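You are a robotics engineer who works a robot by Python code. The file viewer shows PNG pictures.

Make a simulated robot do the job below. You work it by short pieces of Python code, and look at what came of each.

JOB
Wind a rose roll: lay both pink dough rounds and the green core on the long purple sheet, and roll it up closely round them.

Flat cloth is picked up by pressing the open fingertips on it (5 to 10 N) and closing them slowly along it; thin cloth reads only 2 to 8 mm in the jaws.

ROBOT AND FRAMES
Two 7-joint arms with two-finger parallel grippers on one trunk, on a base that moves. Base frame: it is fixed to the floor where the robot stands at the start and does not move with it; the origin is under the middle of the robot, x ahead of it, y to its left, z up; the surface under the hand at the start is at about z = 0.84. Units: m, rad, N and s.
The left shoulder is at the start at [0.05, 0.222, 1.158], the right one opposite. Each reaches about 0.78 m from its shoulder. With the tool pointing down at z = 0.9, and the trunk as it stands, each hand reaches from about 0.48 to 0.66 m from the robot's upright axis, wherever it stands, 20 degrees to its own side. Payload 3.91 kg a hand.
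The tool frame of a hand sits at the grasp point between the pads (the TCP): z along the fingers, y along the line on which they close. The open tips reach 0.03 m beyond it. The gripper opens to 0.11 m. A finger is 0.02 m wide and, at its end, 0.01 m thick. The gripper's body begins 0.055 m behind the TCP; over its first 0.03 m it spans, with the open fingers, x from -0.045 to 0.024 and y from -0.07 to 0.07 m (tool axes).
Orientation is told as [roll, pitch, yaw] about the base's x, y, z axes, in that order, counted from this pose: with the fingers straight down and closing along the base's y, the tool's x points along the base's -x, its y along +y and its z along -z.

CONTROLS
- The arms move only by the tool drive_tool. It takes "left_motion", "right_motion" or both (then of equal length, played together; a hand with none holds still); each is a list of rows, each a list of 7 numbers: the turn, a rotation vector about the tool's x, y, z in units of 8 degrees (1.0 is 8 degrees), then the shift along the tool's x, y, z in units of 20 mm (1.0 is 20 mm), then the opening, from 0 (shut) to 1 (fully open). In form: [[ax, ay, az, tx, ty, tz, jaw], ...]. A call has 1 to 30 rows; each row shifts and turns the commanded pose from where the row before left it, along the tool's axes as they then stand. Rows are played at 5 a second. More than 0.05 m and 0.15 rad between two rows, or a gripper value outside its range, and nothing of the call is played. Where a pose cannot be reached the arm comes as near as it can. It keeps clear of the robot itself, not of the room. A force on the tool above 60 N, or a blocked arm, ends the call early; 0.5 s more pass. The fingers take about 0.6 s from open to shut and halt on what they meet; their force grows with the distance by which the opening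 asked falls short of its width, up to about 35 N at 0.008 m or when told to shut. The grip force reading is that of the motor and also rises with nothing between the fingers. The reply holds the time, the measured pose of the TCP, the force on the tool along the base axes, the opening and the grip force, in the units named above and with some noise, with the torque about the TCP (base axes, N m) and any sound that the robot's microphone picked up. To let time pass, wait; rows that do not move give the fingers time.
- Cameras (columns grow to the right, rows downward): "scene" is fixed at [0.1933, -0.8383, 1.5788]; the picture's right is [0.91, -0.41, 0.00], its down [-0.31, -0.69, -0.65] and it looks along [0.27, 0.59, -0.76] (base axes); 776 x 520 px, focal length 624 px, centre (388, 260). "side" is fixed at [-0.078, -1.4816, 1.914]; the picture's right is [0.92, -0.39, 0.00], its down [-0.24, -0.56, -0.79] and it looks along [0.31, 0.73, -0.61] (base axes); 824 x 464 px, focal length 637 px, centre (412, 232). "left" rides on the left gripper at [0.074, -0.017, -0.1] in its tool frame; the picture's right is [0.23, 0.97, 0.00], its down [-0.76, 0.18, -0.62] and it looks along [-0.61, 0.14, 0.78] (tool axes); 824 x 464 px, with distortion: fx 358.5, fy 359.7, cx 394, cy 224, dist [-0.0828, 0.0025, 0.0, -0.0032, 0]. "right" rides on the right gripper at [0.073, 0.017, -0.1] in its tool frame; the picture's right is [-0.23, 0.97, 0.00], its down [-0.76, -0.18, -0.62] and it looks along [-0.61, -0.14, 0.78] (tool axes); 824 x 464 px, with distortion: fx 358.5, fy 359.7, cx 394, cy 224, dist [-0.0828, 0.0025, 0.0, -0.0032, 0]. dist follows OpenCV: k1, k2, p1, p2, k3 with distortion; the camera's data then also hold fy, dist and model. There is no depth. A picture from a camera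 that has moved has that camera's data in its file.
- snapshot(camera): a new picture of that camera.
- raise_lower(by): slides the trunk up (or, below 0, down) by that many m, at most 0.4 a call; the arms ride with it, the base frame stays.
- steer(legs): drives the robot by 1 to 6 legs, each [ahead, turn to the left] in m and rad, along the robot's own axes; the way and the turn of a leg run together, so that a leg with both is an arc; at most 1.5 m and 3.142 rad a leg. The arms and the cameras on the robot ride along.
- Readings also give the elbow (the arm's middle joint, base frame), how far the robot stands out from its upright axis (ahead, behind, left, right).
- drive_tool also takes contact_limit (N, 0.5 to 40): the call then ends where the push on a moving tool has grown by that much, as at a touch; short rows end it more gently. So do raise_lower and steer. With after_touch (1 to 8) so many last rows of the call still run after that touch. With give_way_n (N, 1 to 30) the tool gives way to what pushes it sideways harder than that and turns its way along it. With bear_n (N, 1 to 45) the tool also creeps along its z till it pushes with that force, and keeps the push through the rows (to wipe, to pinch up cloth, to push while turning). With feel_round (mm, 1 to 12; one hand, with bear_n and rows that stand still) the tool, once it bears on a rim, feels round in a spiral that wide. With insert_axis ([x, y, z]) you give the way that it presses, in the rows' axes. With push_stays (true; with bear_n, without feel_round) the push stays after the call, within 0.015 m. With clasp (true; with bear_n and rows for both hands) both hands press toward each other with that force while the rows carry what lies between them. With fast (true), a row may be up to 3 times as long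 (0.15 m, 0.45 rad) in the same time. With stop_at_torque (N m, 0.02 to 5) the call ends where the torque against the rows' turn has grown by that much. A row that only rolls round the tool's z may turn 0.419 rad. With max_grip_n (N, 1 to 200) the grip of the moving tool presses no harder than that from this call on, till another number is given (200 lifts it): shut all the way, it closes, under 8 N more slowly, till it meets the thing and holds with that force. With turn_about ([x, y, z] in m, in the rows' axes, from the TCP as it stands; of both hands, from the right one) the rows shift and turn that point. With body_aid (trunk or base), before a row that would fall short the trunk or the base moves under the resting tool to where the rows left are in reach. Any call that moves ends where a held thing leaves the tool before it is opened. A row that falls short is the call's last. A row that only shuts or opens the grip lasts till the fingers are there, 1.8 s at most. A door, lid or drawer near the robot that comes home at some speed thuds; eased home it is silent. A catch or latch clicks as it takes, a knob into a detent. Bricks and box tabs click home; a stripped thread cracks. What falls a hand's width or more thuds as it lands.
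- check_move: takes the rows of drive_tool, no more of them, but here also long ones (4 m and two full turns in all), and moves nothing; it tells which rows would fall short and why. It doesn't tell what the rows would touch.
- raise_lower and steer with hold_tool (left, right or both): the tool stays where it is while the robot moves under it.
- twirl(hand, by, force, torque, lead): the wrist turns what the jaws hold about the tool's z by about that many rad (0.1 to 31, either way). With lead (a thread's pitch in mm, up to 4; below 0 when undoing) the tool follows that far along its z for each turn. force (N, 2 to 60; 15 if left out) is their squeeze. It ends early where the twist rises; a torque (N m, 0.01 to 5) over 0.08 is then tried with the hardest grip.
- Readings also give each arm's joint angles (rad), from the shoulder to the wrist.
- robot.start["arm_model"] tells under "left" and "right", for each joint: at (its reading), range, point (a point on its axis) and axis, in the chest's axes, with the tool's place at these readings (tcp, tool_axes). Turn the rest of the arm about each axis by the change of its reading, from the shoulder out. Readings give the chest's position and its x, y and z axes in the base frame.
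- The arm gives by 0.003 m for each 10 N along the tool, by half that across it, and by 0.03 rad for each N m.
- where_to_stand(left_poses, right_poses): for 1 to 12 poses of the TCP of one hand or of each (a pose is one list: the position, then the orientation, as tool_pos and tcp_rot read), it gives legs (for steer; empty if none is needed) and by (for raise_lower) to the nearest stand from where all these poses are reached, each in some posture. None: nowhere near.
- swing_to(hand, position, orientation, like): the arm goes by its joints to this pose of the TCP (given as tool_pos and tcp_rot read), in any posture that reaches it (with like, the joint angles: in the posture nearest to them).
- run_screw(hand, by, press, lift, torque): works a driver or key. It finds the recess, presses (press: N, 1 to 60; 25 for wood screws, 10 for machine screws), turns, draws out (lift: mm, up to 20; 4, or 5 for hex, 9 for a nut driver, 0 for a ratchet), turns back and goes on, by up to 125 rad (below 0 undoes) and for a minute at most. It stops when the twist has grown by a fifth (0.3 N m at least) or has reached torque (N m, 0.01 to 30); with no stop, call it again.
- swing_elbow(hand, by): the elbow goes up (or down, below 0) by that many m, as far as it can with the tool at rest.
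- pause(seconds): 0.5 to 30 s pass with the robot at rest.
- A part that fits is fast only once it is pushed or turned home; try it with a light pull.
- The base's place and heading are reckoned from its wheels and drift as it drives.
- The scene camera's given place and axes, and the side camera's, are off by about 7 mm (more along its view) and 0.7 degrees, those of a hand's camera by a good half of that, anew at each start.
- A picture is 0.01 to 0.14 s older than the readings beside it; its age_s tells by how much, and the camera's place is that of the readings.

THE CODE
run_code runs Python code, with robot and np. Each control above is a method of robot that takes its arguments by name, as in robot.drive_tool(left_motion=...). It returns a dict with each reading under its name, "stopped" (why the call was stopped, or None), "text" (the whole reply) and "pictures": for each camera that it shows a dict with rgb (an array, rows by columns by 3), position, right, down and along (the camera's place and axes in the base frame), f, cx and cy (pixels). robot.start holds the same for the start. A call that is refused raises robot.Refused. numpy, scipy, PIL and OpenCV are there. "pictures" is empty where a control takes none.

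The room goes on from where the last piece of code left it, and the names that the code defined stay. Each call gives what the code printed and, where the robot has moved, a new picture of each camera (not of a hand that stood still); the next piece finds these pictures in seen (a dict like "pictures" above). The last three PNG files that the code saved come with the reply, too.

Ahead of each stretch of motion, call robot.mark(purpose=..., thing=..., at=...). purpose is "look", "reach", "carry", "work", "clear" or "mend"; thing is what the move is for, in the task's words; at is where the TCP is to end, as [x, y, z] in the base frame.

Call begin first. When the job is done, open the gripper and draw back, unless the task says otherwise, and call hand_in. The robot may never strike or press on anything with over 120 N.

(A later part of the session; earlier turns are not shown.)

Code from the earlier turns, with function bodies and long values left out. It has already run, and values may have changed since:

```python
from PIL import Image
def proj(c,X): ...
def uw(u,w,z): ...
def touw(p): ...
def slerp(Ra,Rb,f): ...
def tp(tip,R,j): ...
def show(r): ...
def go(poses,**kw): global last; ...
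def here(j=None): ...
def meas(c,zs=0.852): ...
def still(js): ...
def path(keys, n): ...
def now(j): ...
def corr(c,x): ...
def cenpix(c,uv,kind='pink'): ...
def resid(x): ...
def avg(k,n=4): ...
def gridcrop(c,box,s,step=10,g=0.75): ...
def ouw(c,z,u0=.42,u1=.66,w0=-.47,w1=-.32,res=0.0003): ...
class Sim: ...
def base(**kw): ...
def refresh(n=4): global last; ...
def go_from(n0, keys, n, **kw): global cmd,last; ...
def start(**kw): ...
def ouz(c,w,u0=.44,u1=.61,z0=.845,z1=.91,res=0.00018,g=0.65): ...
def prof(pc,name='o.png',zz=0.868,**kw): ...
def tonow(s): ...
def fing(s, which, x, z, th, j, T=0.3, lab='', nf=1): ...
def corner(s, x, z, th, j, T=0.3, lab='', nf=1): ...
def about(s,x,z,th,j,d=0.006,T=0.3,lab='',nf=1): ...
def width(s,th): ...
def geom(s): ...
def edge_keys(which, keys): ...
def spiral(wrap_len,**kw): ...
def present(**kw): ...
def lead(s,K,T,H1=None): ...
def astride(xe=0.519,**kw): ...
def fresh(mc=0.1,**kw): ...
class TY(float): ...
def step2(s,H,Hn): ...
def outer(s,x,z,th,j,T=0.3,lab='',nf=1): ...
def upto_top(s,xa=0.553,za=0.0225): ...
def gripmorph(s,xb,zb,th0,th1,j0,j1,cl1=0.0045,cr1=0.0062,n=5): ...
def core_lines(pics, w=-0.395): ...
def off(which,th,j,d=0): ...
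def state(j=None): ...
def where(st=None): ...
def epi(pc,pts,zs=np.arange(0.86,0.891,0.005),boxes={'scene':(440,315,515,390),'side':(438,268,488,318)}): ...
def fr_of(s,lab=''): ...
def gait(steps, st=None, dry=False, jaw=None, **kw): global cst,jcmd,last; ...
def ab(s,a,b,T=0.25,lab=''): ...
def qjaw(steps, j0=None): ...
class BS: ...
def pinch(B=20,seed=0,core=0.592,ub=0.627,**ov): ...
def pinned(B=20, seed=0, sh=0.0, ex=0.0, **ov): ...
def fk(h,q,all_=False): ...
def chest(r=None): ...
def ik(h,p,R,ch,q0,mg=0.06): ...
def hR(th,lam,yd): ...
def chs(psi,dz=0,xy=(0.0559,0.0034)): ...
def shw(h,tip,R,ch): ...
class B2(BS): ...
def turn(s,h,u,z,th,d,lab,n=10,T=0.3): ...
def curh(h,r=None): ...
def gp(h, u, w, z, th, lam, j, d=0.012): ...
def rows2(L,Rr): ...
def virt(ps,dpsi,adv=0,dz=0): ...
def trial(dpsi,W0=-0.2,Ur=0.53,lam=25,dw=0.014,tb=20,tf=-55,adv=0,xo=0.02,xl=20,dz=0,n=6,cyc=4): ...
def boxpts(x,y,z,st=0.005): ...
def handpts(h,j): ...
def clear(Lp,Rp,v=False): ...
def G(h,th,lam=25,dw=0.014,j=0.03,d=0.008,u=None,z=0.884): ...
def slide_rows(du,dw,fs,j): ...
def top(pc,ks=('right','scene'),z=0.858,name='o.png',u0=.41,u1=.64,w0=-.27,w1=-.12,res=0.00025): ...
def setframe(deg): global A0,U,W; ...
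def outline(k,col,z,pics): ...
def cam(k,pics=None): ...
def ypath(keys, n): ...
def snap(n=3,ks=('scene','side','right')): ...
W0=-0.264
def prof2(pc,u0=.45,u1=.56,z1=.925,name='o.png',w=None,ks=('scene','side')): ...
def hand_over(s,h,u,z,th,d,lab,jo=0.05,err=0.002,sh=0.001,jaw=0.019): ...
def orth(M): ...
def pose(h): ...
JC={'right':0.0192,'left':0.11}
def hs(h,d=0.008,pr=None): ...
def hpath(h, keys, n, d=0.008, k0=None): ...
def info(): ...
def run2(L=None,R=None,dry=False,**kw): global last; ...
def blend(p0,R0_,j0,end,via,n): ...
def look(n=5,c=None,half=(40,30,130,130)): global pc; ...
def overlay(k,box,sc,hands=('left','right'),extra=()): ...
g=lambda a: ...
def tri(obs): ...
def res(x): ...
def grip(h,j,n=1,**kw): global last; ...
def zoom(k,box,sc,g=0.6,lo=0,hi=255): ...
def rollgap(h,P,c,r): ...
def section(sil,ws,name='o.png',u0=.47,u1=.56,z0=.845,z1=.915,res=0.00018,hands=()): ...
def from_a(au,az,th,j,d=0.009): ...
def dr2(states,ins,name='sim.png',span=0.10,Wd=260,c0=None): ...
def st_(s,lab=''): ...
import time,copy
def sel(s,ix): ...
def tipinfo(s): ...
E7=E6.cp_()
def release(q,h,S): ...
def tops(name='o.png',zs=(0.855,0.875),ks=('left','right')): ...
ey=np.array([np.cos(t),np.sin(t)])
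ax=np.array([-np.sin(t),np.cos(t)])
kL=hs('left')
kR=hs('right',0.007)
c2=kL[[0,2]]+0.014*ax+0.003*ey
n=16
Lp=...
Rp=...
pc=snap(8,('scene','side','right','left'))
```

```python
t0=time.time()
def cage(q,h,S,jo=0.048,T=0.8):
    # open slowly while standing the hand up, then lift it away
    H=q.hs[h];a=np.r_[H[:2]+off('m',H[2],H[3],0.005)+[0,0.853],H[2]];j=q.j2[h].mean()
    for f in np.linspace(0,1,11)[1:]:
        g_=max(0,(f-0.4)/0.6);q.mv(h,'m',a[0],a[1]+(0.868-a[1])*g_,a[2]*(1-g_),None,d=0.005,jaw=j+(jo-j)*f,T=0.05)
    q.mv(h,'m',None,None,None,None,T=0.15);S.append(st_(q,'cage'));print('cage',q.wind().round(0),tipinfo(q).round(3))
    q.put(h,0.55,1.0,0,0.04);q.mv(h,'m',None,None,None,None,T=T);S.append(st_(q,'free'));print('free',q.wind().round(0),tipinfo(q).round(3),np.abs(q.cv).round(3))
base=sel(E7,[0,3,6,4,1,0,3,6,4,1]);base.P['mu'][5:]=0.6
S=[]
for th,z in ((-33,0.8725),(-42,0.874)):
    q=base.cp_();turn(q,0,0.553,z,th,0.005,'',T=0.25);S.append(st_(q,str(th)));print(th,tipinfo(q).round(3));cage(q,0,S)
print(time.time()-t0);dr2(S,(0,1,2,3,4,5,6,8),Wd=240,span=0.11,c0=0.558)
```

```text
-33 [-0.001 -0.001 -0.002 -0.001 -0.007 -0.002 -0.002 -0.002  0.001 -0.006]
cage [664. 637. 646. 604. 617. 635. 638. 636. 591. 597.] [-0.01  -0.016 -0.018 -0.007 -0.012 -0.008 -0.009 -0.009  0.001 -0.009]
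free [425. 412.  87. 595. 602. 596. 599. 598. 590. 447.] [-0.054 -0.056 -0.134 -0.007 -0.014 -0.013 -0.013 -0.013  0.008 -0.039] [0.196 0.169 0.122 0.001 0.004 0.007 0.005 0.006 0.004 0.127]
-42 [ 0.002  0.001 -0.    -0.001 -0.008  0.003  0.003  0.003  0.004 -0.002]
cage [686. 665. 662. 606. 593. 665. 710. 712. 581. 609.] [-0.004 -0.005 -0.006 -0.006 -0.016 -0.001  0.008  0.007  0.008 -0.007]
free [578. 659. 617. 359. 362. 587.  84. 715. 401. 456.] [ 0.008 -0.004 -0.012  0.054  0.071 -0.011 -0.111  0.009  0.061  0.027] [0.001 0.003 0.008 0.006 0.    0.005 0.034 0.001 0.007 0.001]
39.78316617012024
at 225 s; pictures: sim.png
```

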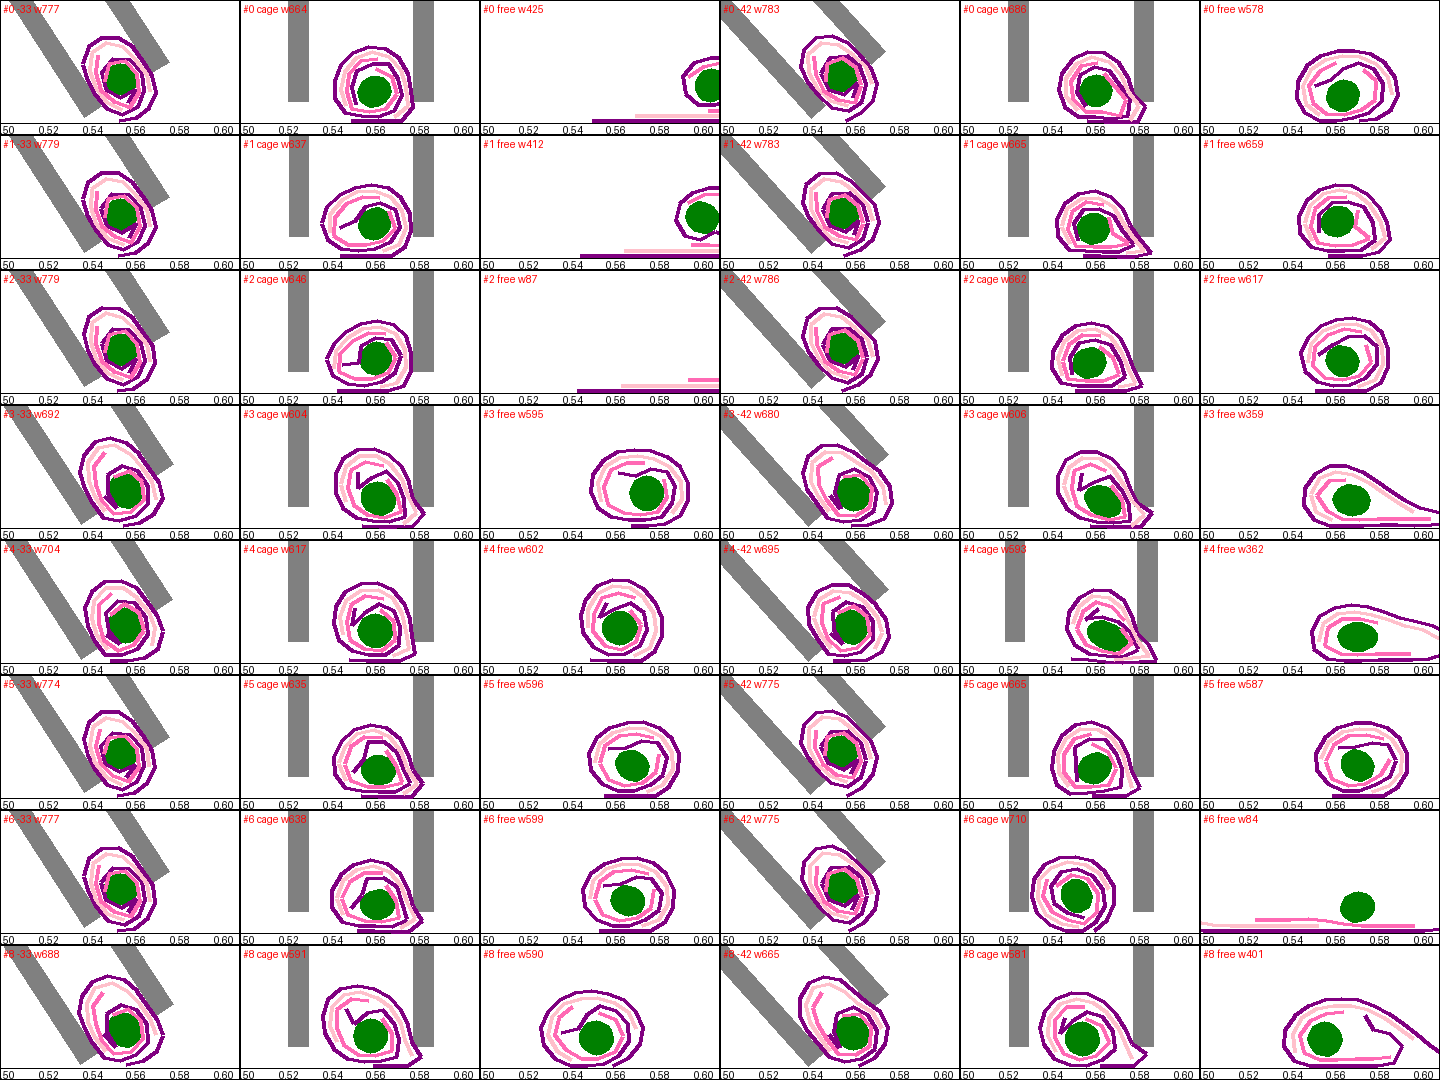

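```python
def relD(q,h,S,back=0.003,up=0.0,jo=0.050,T=0.7):
    H=q.hs[h];j=q.j2[h].mean();H[3]=j;a=H[:2]+off('a',H[2],j)+[0,0.853];th=H[2];q.jc[h]=j
    for f in np.linspace(0,1,13)[1:]:
        jj=j+(jo-j)*f;q.mv(h,'a',a[0]+back*f,a[1]+up*f,th+(-6-th)*f,jj,T=0.06)
    q.mv(h,'a',None,None,None,None,T=0.1);S.append(st_(q,'cage'));print('  cage',q.wind().round(0),tipinfo(q).round(3),np.abs(q.F[2*h]).round(3))
    q.mv(h,'a',a[0]+back+0.012,a[1]+up+0.004,None,jo+0.016,T=0.6)
    q.put(h,0.55,1.0,0,0.04);q.mv(h,'m',None,None,None,None,T=T);S.append(st_(q,'free'));print('  free',q.wind().round(0),tipinfo(q).round(3),np.abs(q.cv).round(2))
t0=time.time()
base=sel(E7,[0,3,6,4,1,0,3,6,4,1]);base.P['t'][:]=0.0018;base.P['mu'][5:]=0.65;base.P['c'][[1,6]]=0.022
wtx=base.kb/ (9.81*sel(E7,[0,3,6,4,1,0,3,6,4,1]).P['c'][:,None]**3);base.kb=wtx*9.81*base.P['c'][:,None]**3
base.mv(0,'m',0.553,0.869,-10,None,d=0.005,jaw=0.0225,T=0.3);S=[st_(base,'now')];print(tipinfo(base).round(3),base.j2[0].round(4))
for th,z in ((-20,0.870),(-32,0.8715)):
    q=base.cp_();turn(q,0,0.553,z,th,0.005,'',T=0.2);S.append(st_(q,str(th)));print(th,tipinfo(q).round(3));relD(q,0,S)
print(time.time()-t0);dr2(S,(0,1,2,3,4,5,6,8),Wd=220,span=0.10,c0=0.556)
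```

```text
[-0.009 -0.009 -0.01  -0.007 -0.011 -0.009 -0.008 -0.01  -0.007 -0.011] [0.0256 0.0257 0.0257 0.0266 0.026  0.0256 0.0258 0.0258 0.0265 0.026 ]
-20 [-0.006 -0.005 -0.007 -0.005 -0.01  -0.008 -0.007 -0.009 -0.005 -0.011]
  cage [706. 730. 725. 650. 668. 672. 708. 674. 640. 646.] [-0.005 -0.004 -0.004 -0.004 -0.01  -0.008 -0.009 -0.009 -0.003 -0.01 ] [0.456 0.571 0.367 0.222 1.047 0.387 0.442 0.51  0.146 0.836]
  free [635. 107. 440. 590. 404. 627.  86. 631. 634. 620.] [-0.017 -0.117 -0.056 -0.015 -0.062 -0.017 -0.123 -0.018 -0.003 -0.015] [0.   0.13 0.15 0.   0.15 0.   0.11 0.   0.   0.  ]
-32 [-0.002 -0.002 -0.002 -0.001 -0.007 -0.004 -0.002 -0.004 -0.001 -0.009]
  cage [713. 729. 727. 627. 663. 696. 702. 708. 619. 642.] [ 0.    -0.004 -0.001  0.003 -0.007 -0.005 -0.004 -0.005  0.005 -0.007] [0.283 0.519 0.522 0.    0.767 0.237 0.542 0.245 0.    0.186]
  free [509. 185. 633. 626. 607. 476. 426. 538. 618. 603.] [-0.045 -0.106 -0.016  0.004 -0.018 -0.048 -0.055 -0.031  0.005 -0.015] [0.05 0.22 0.   0.   0.   0.17 0.17 0.07 0.   0.  ]
48.506852865219116
at 225 s; pictures: sim.png
```

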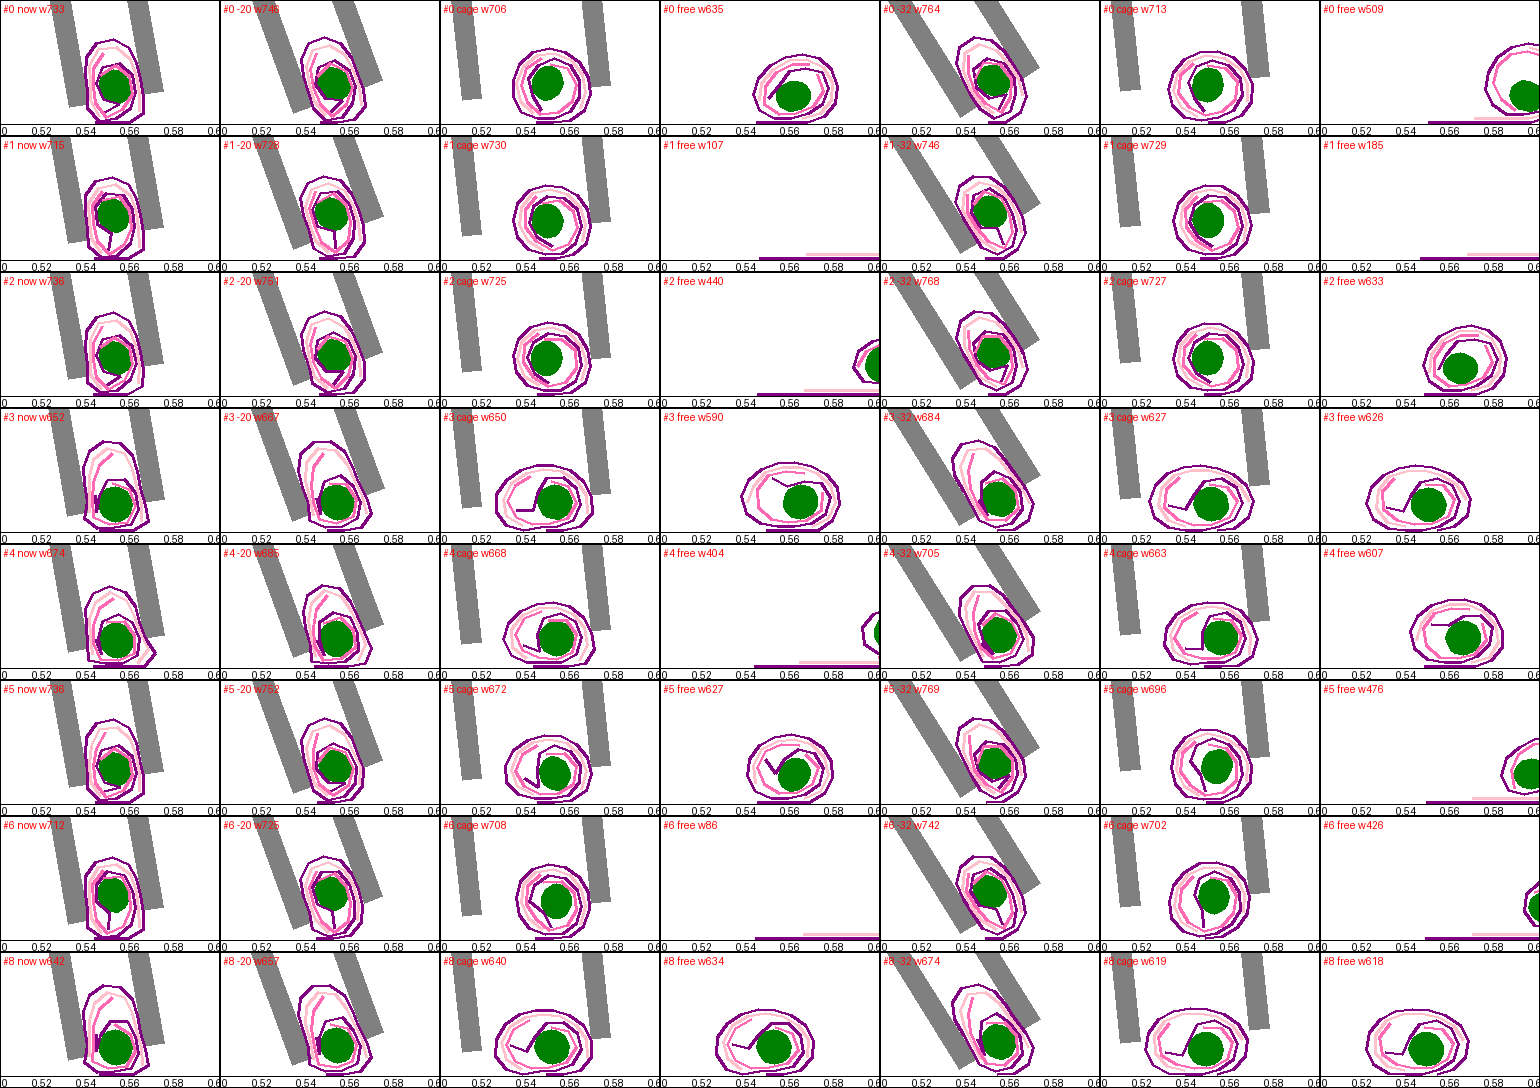

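```python
import inspect
look(c=uw(0.51,W0,0.872));info()
print(robot.start.keys())
```

```text
left tip [ 0.4801 -0.1896  0.9151] tilt -49.9 lean 31.8 yaw 0.2 j 0.0437 g 0.1 F [ 0.1  0.1 -0.3] dread [ 0.0013 -0.0018 -0.0033]
     {'B': [0.4603, 0.8915], 'b': [0.466, 0.8984], 'a': [0.4942, 0.9319], 'A': [0.5, 0.9388]} q [1.91, 0.04, -2.14, 2.01, -2.63, 1.11, 0.89]
right tip [ 0.5117 -0.2737  0.8678] tilt -10.3 lean 15.1 yaw -0.1 j 0.021 g 3.5 F [-0.7   0.07 -0.2 ] dread [ 0.0004 -0.0007  0.    ]
     {'B': [0.4925, 0.8643], 'b': [0.5013, 0.8659], 'a': [0.522, 0.8696], 'A': [0.5309, 0.8712]} q [1.7, 0.78, -1.88, 1.6, -1.33, 1.07, -1.08]
t 225.2 None
dict_keys(['stopped', 'text', 'clock', 'left_tool_pos', 'left_tcp_rot', 'left_ft_force', 'left_wrist_torque', 'left_width', 'left_gripper_force', 'left_joint angles', 'left_elbow', 'right_tool_pos', 'right_tcp_rot', 'right_ft_force', 'right_wrist_torque', 'right_width', 'right_gripper_force', 'right_joint angles', 'right_elbow', 'trunk travel left (down, up)', 'robot x, y, heading', 'stands out', 'chest position', 'chest axes', 'pictures', 'arm_model'])
at 225 s; pictures: z.png, o.png
```

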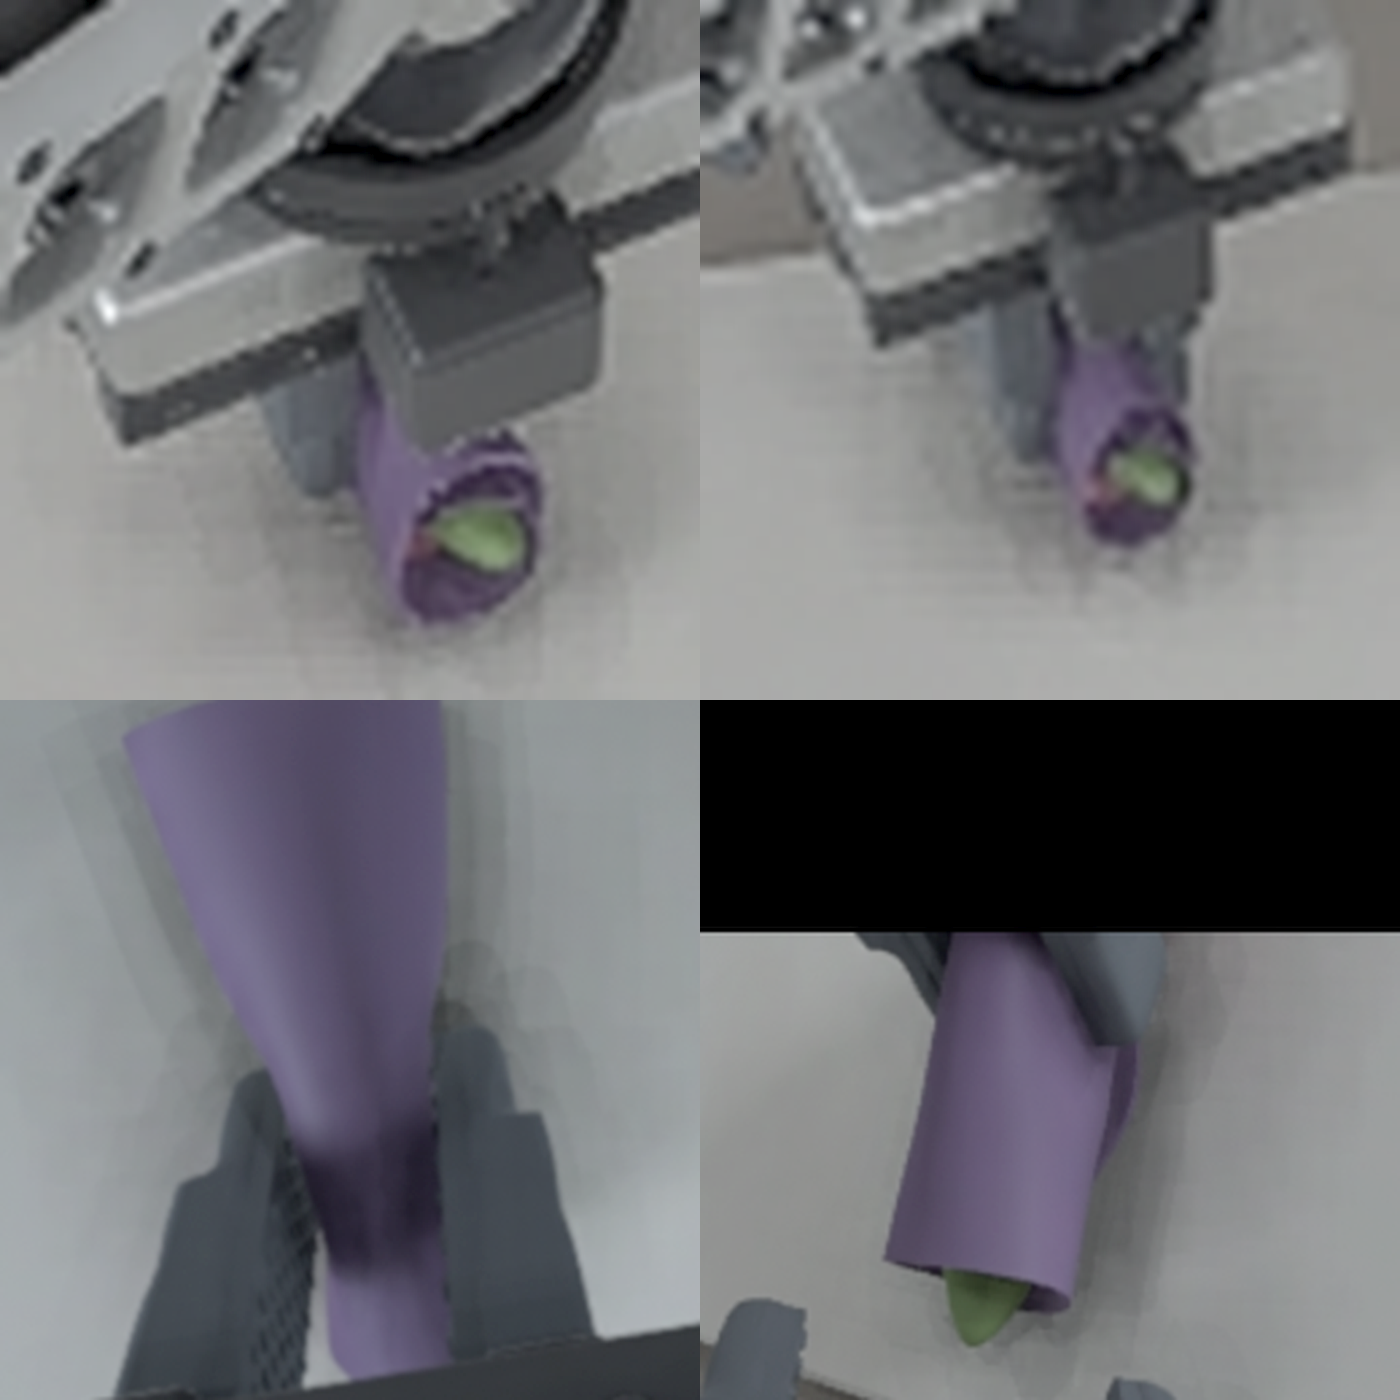

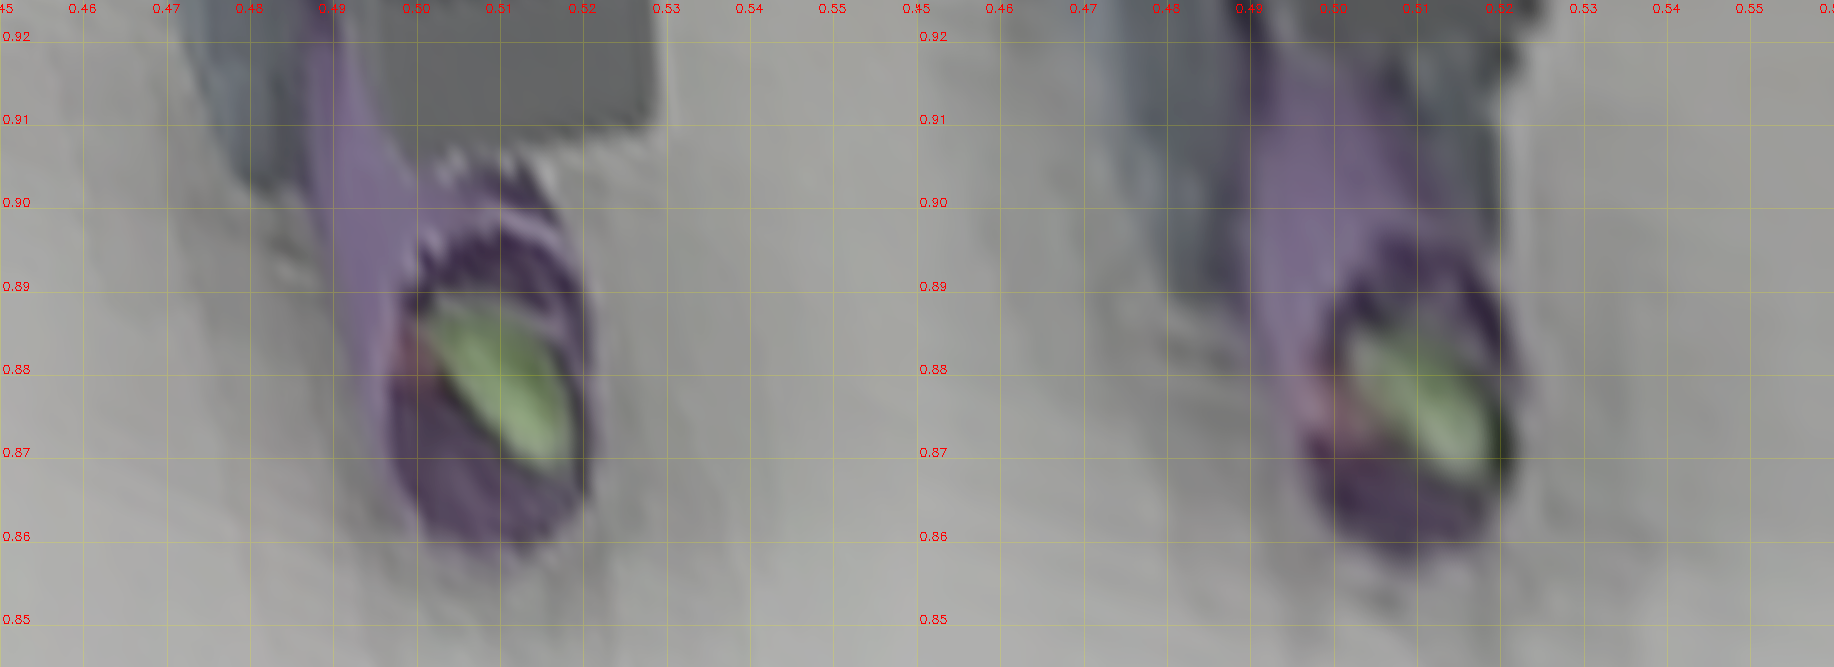

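```python
Image.fromarray(np.vstack([pc['left']['rgb'],pc['right']['rgb']])).save('a.png')
q=cam('left',pc);print(proj(q,uw(0.501,-0.26,0.854)),proj(q,uw(0.51,-0.26,0.854)), touw(np.array(q['position'])))
u,v=proj(q,uw(0.505,-0.25,0.86))
Image.fromarray(zoom('left',(int(u-70),max(0,int(v-70)),int(u+70),int(v+80)),8)).save('b.png')
print(hs('right',0.007))
P=hpath('right',[(1,0.5085,None,0.8745,-22,None,None)],6,d=0.007)
run2(None,P,dry=True)
```

```text
[469.7128  62.2705] [456.4076  63.4559] [ 0.3818 -0.1846  1.0219]
[  0.5104  -0.2737   0.8746 -10.2692  15.073    0.0195]
closest 5 [(0.0318, 'L body', 'R camera'), (0.0359, 'L fingers', 'R camera')] end [(0.0318, 'L body', 'R camera'), (0.0359, 'L fingers', 'R camera')] lowest body/finger L [0.8972 0.8874] R [0.9102 0.8582]
largest step [np.float64(2.0)] [np.float64(0.0011)]
every row is in reach
at 225 s; pictures: scene, side, a.png, b.png
```

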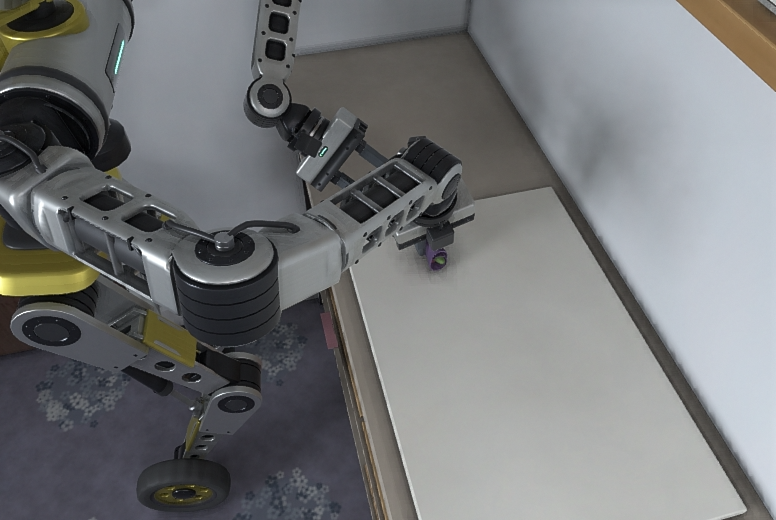

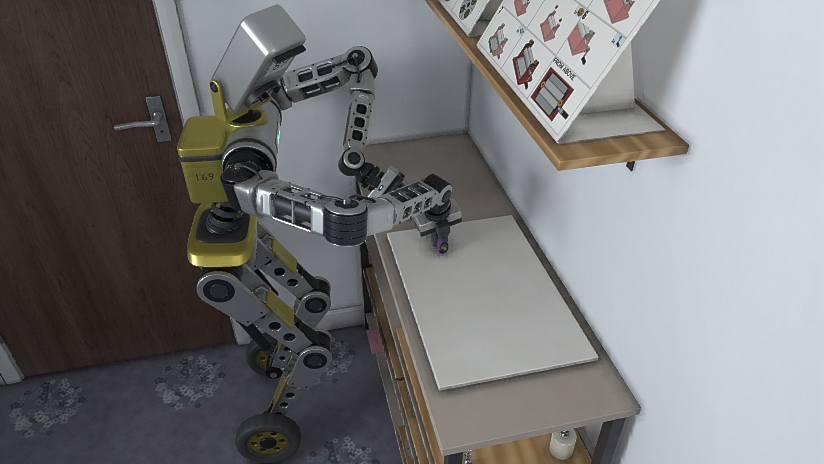

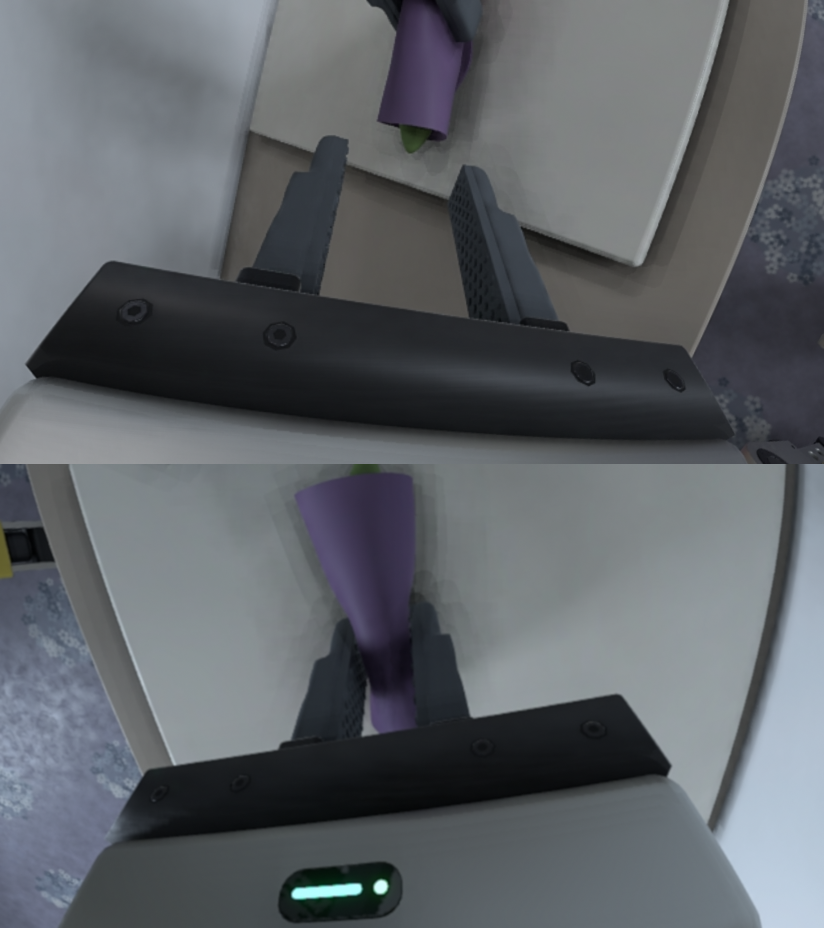

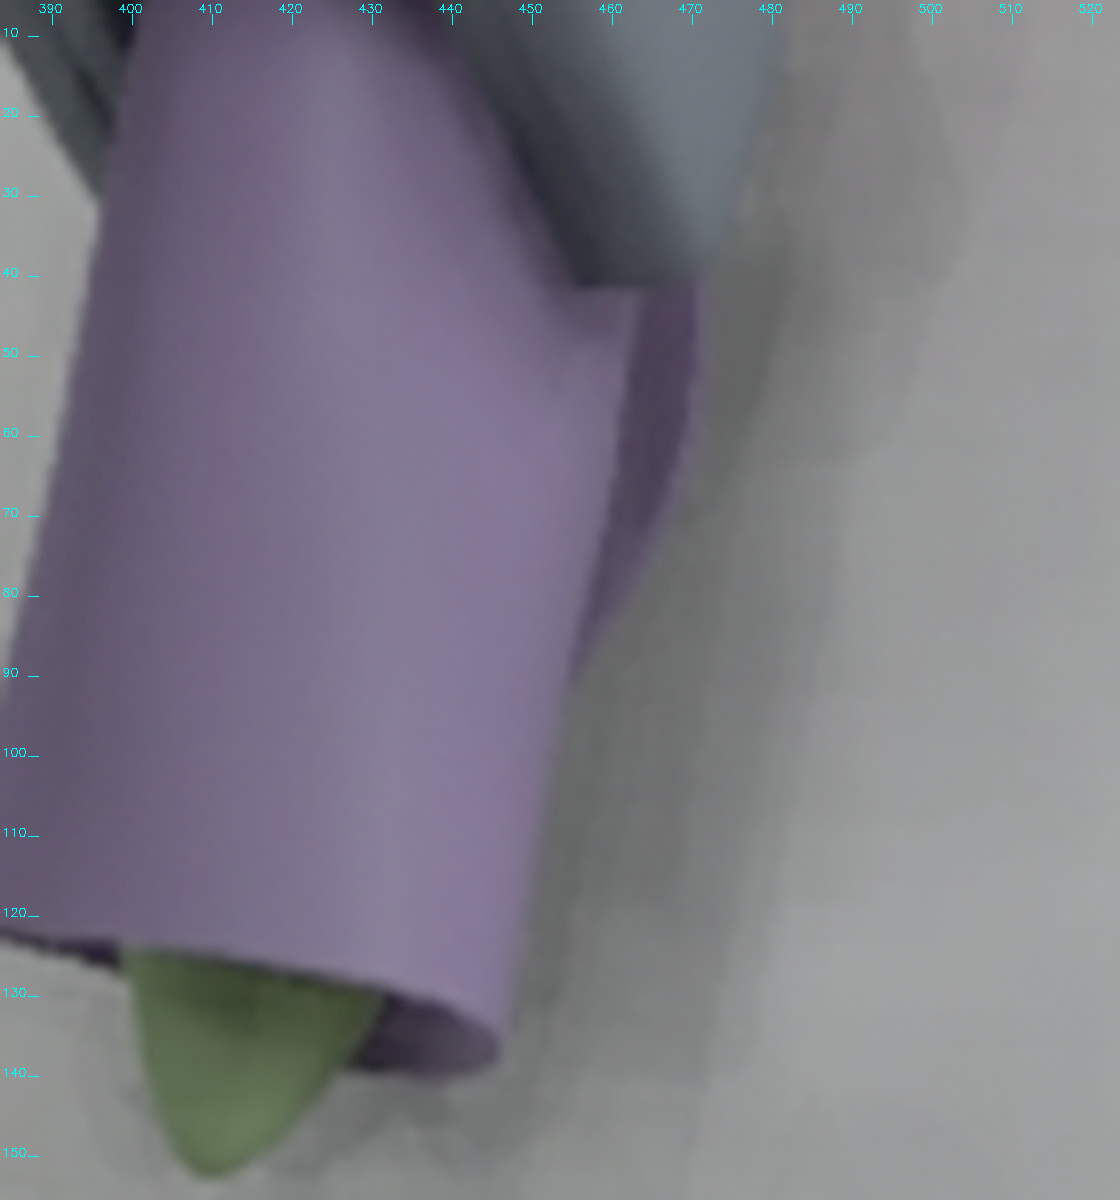

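```python
robot.mark(purpose="work",thing="purple sheet",at=[float(x) for x in P[-1][0]])
run2(None,P)
look(c=uw(0.51,W0,0.872))
q=cam('left',pc);print(proj(q,uw(0.501,-0.26,0.854)),proj(q,uw(0.51,-0.26,0.854)))
Image.fromarray(zoom('left',(360,0,510,160),8)).save('b.png')
```

```text
left tip [ 0.4805 -0.1894  0.915 ] tilt -49.9 lean 31.8 yaw 0.2 j 0.0437 g 0.0 F [ 0.43 -0.68 -0.4 ] dread [ 0.0013 -0.0018 -0.0033]
     {'B': [0.4607, 0.8914], 'b': [0.4665, 0.8983], 'a': [0.4946, 0.9318], 'A': [0.5004, 0.9387]} q [1.91, 0.05, -2.14, 2.01, -2.62, 1.11, 0.89]
right tip [ 0.5111 -0.2737  0.8666] tilt -21.9 lean 15.2 yaw -0.0 j 0.021 g 2.7 F [-0.24  0.89  1.  ] dread [0.0001 0.0006 0.0016]
     {'B': [0.493, 0.8593], 'b': [0.5013, 0.8627], 'a': [0.5208, 0.8705], 'A': [0.5291, 0.8738]} q [1.73, 0.89, -1.93, 1.79, -1.53, 0.86, -0.98]
t 226.8 None
[470.0756  61.7792] [456.7369  62.9724]
at 228 s; pictures: scene, right, side, z.png, o.png, b.png
```

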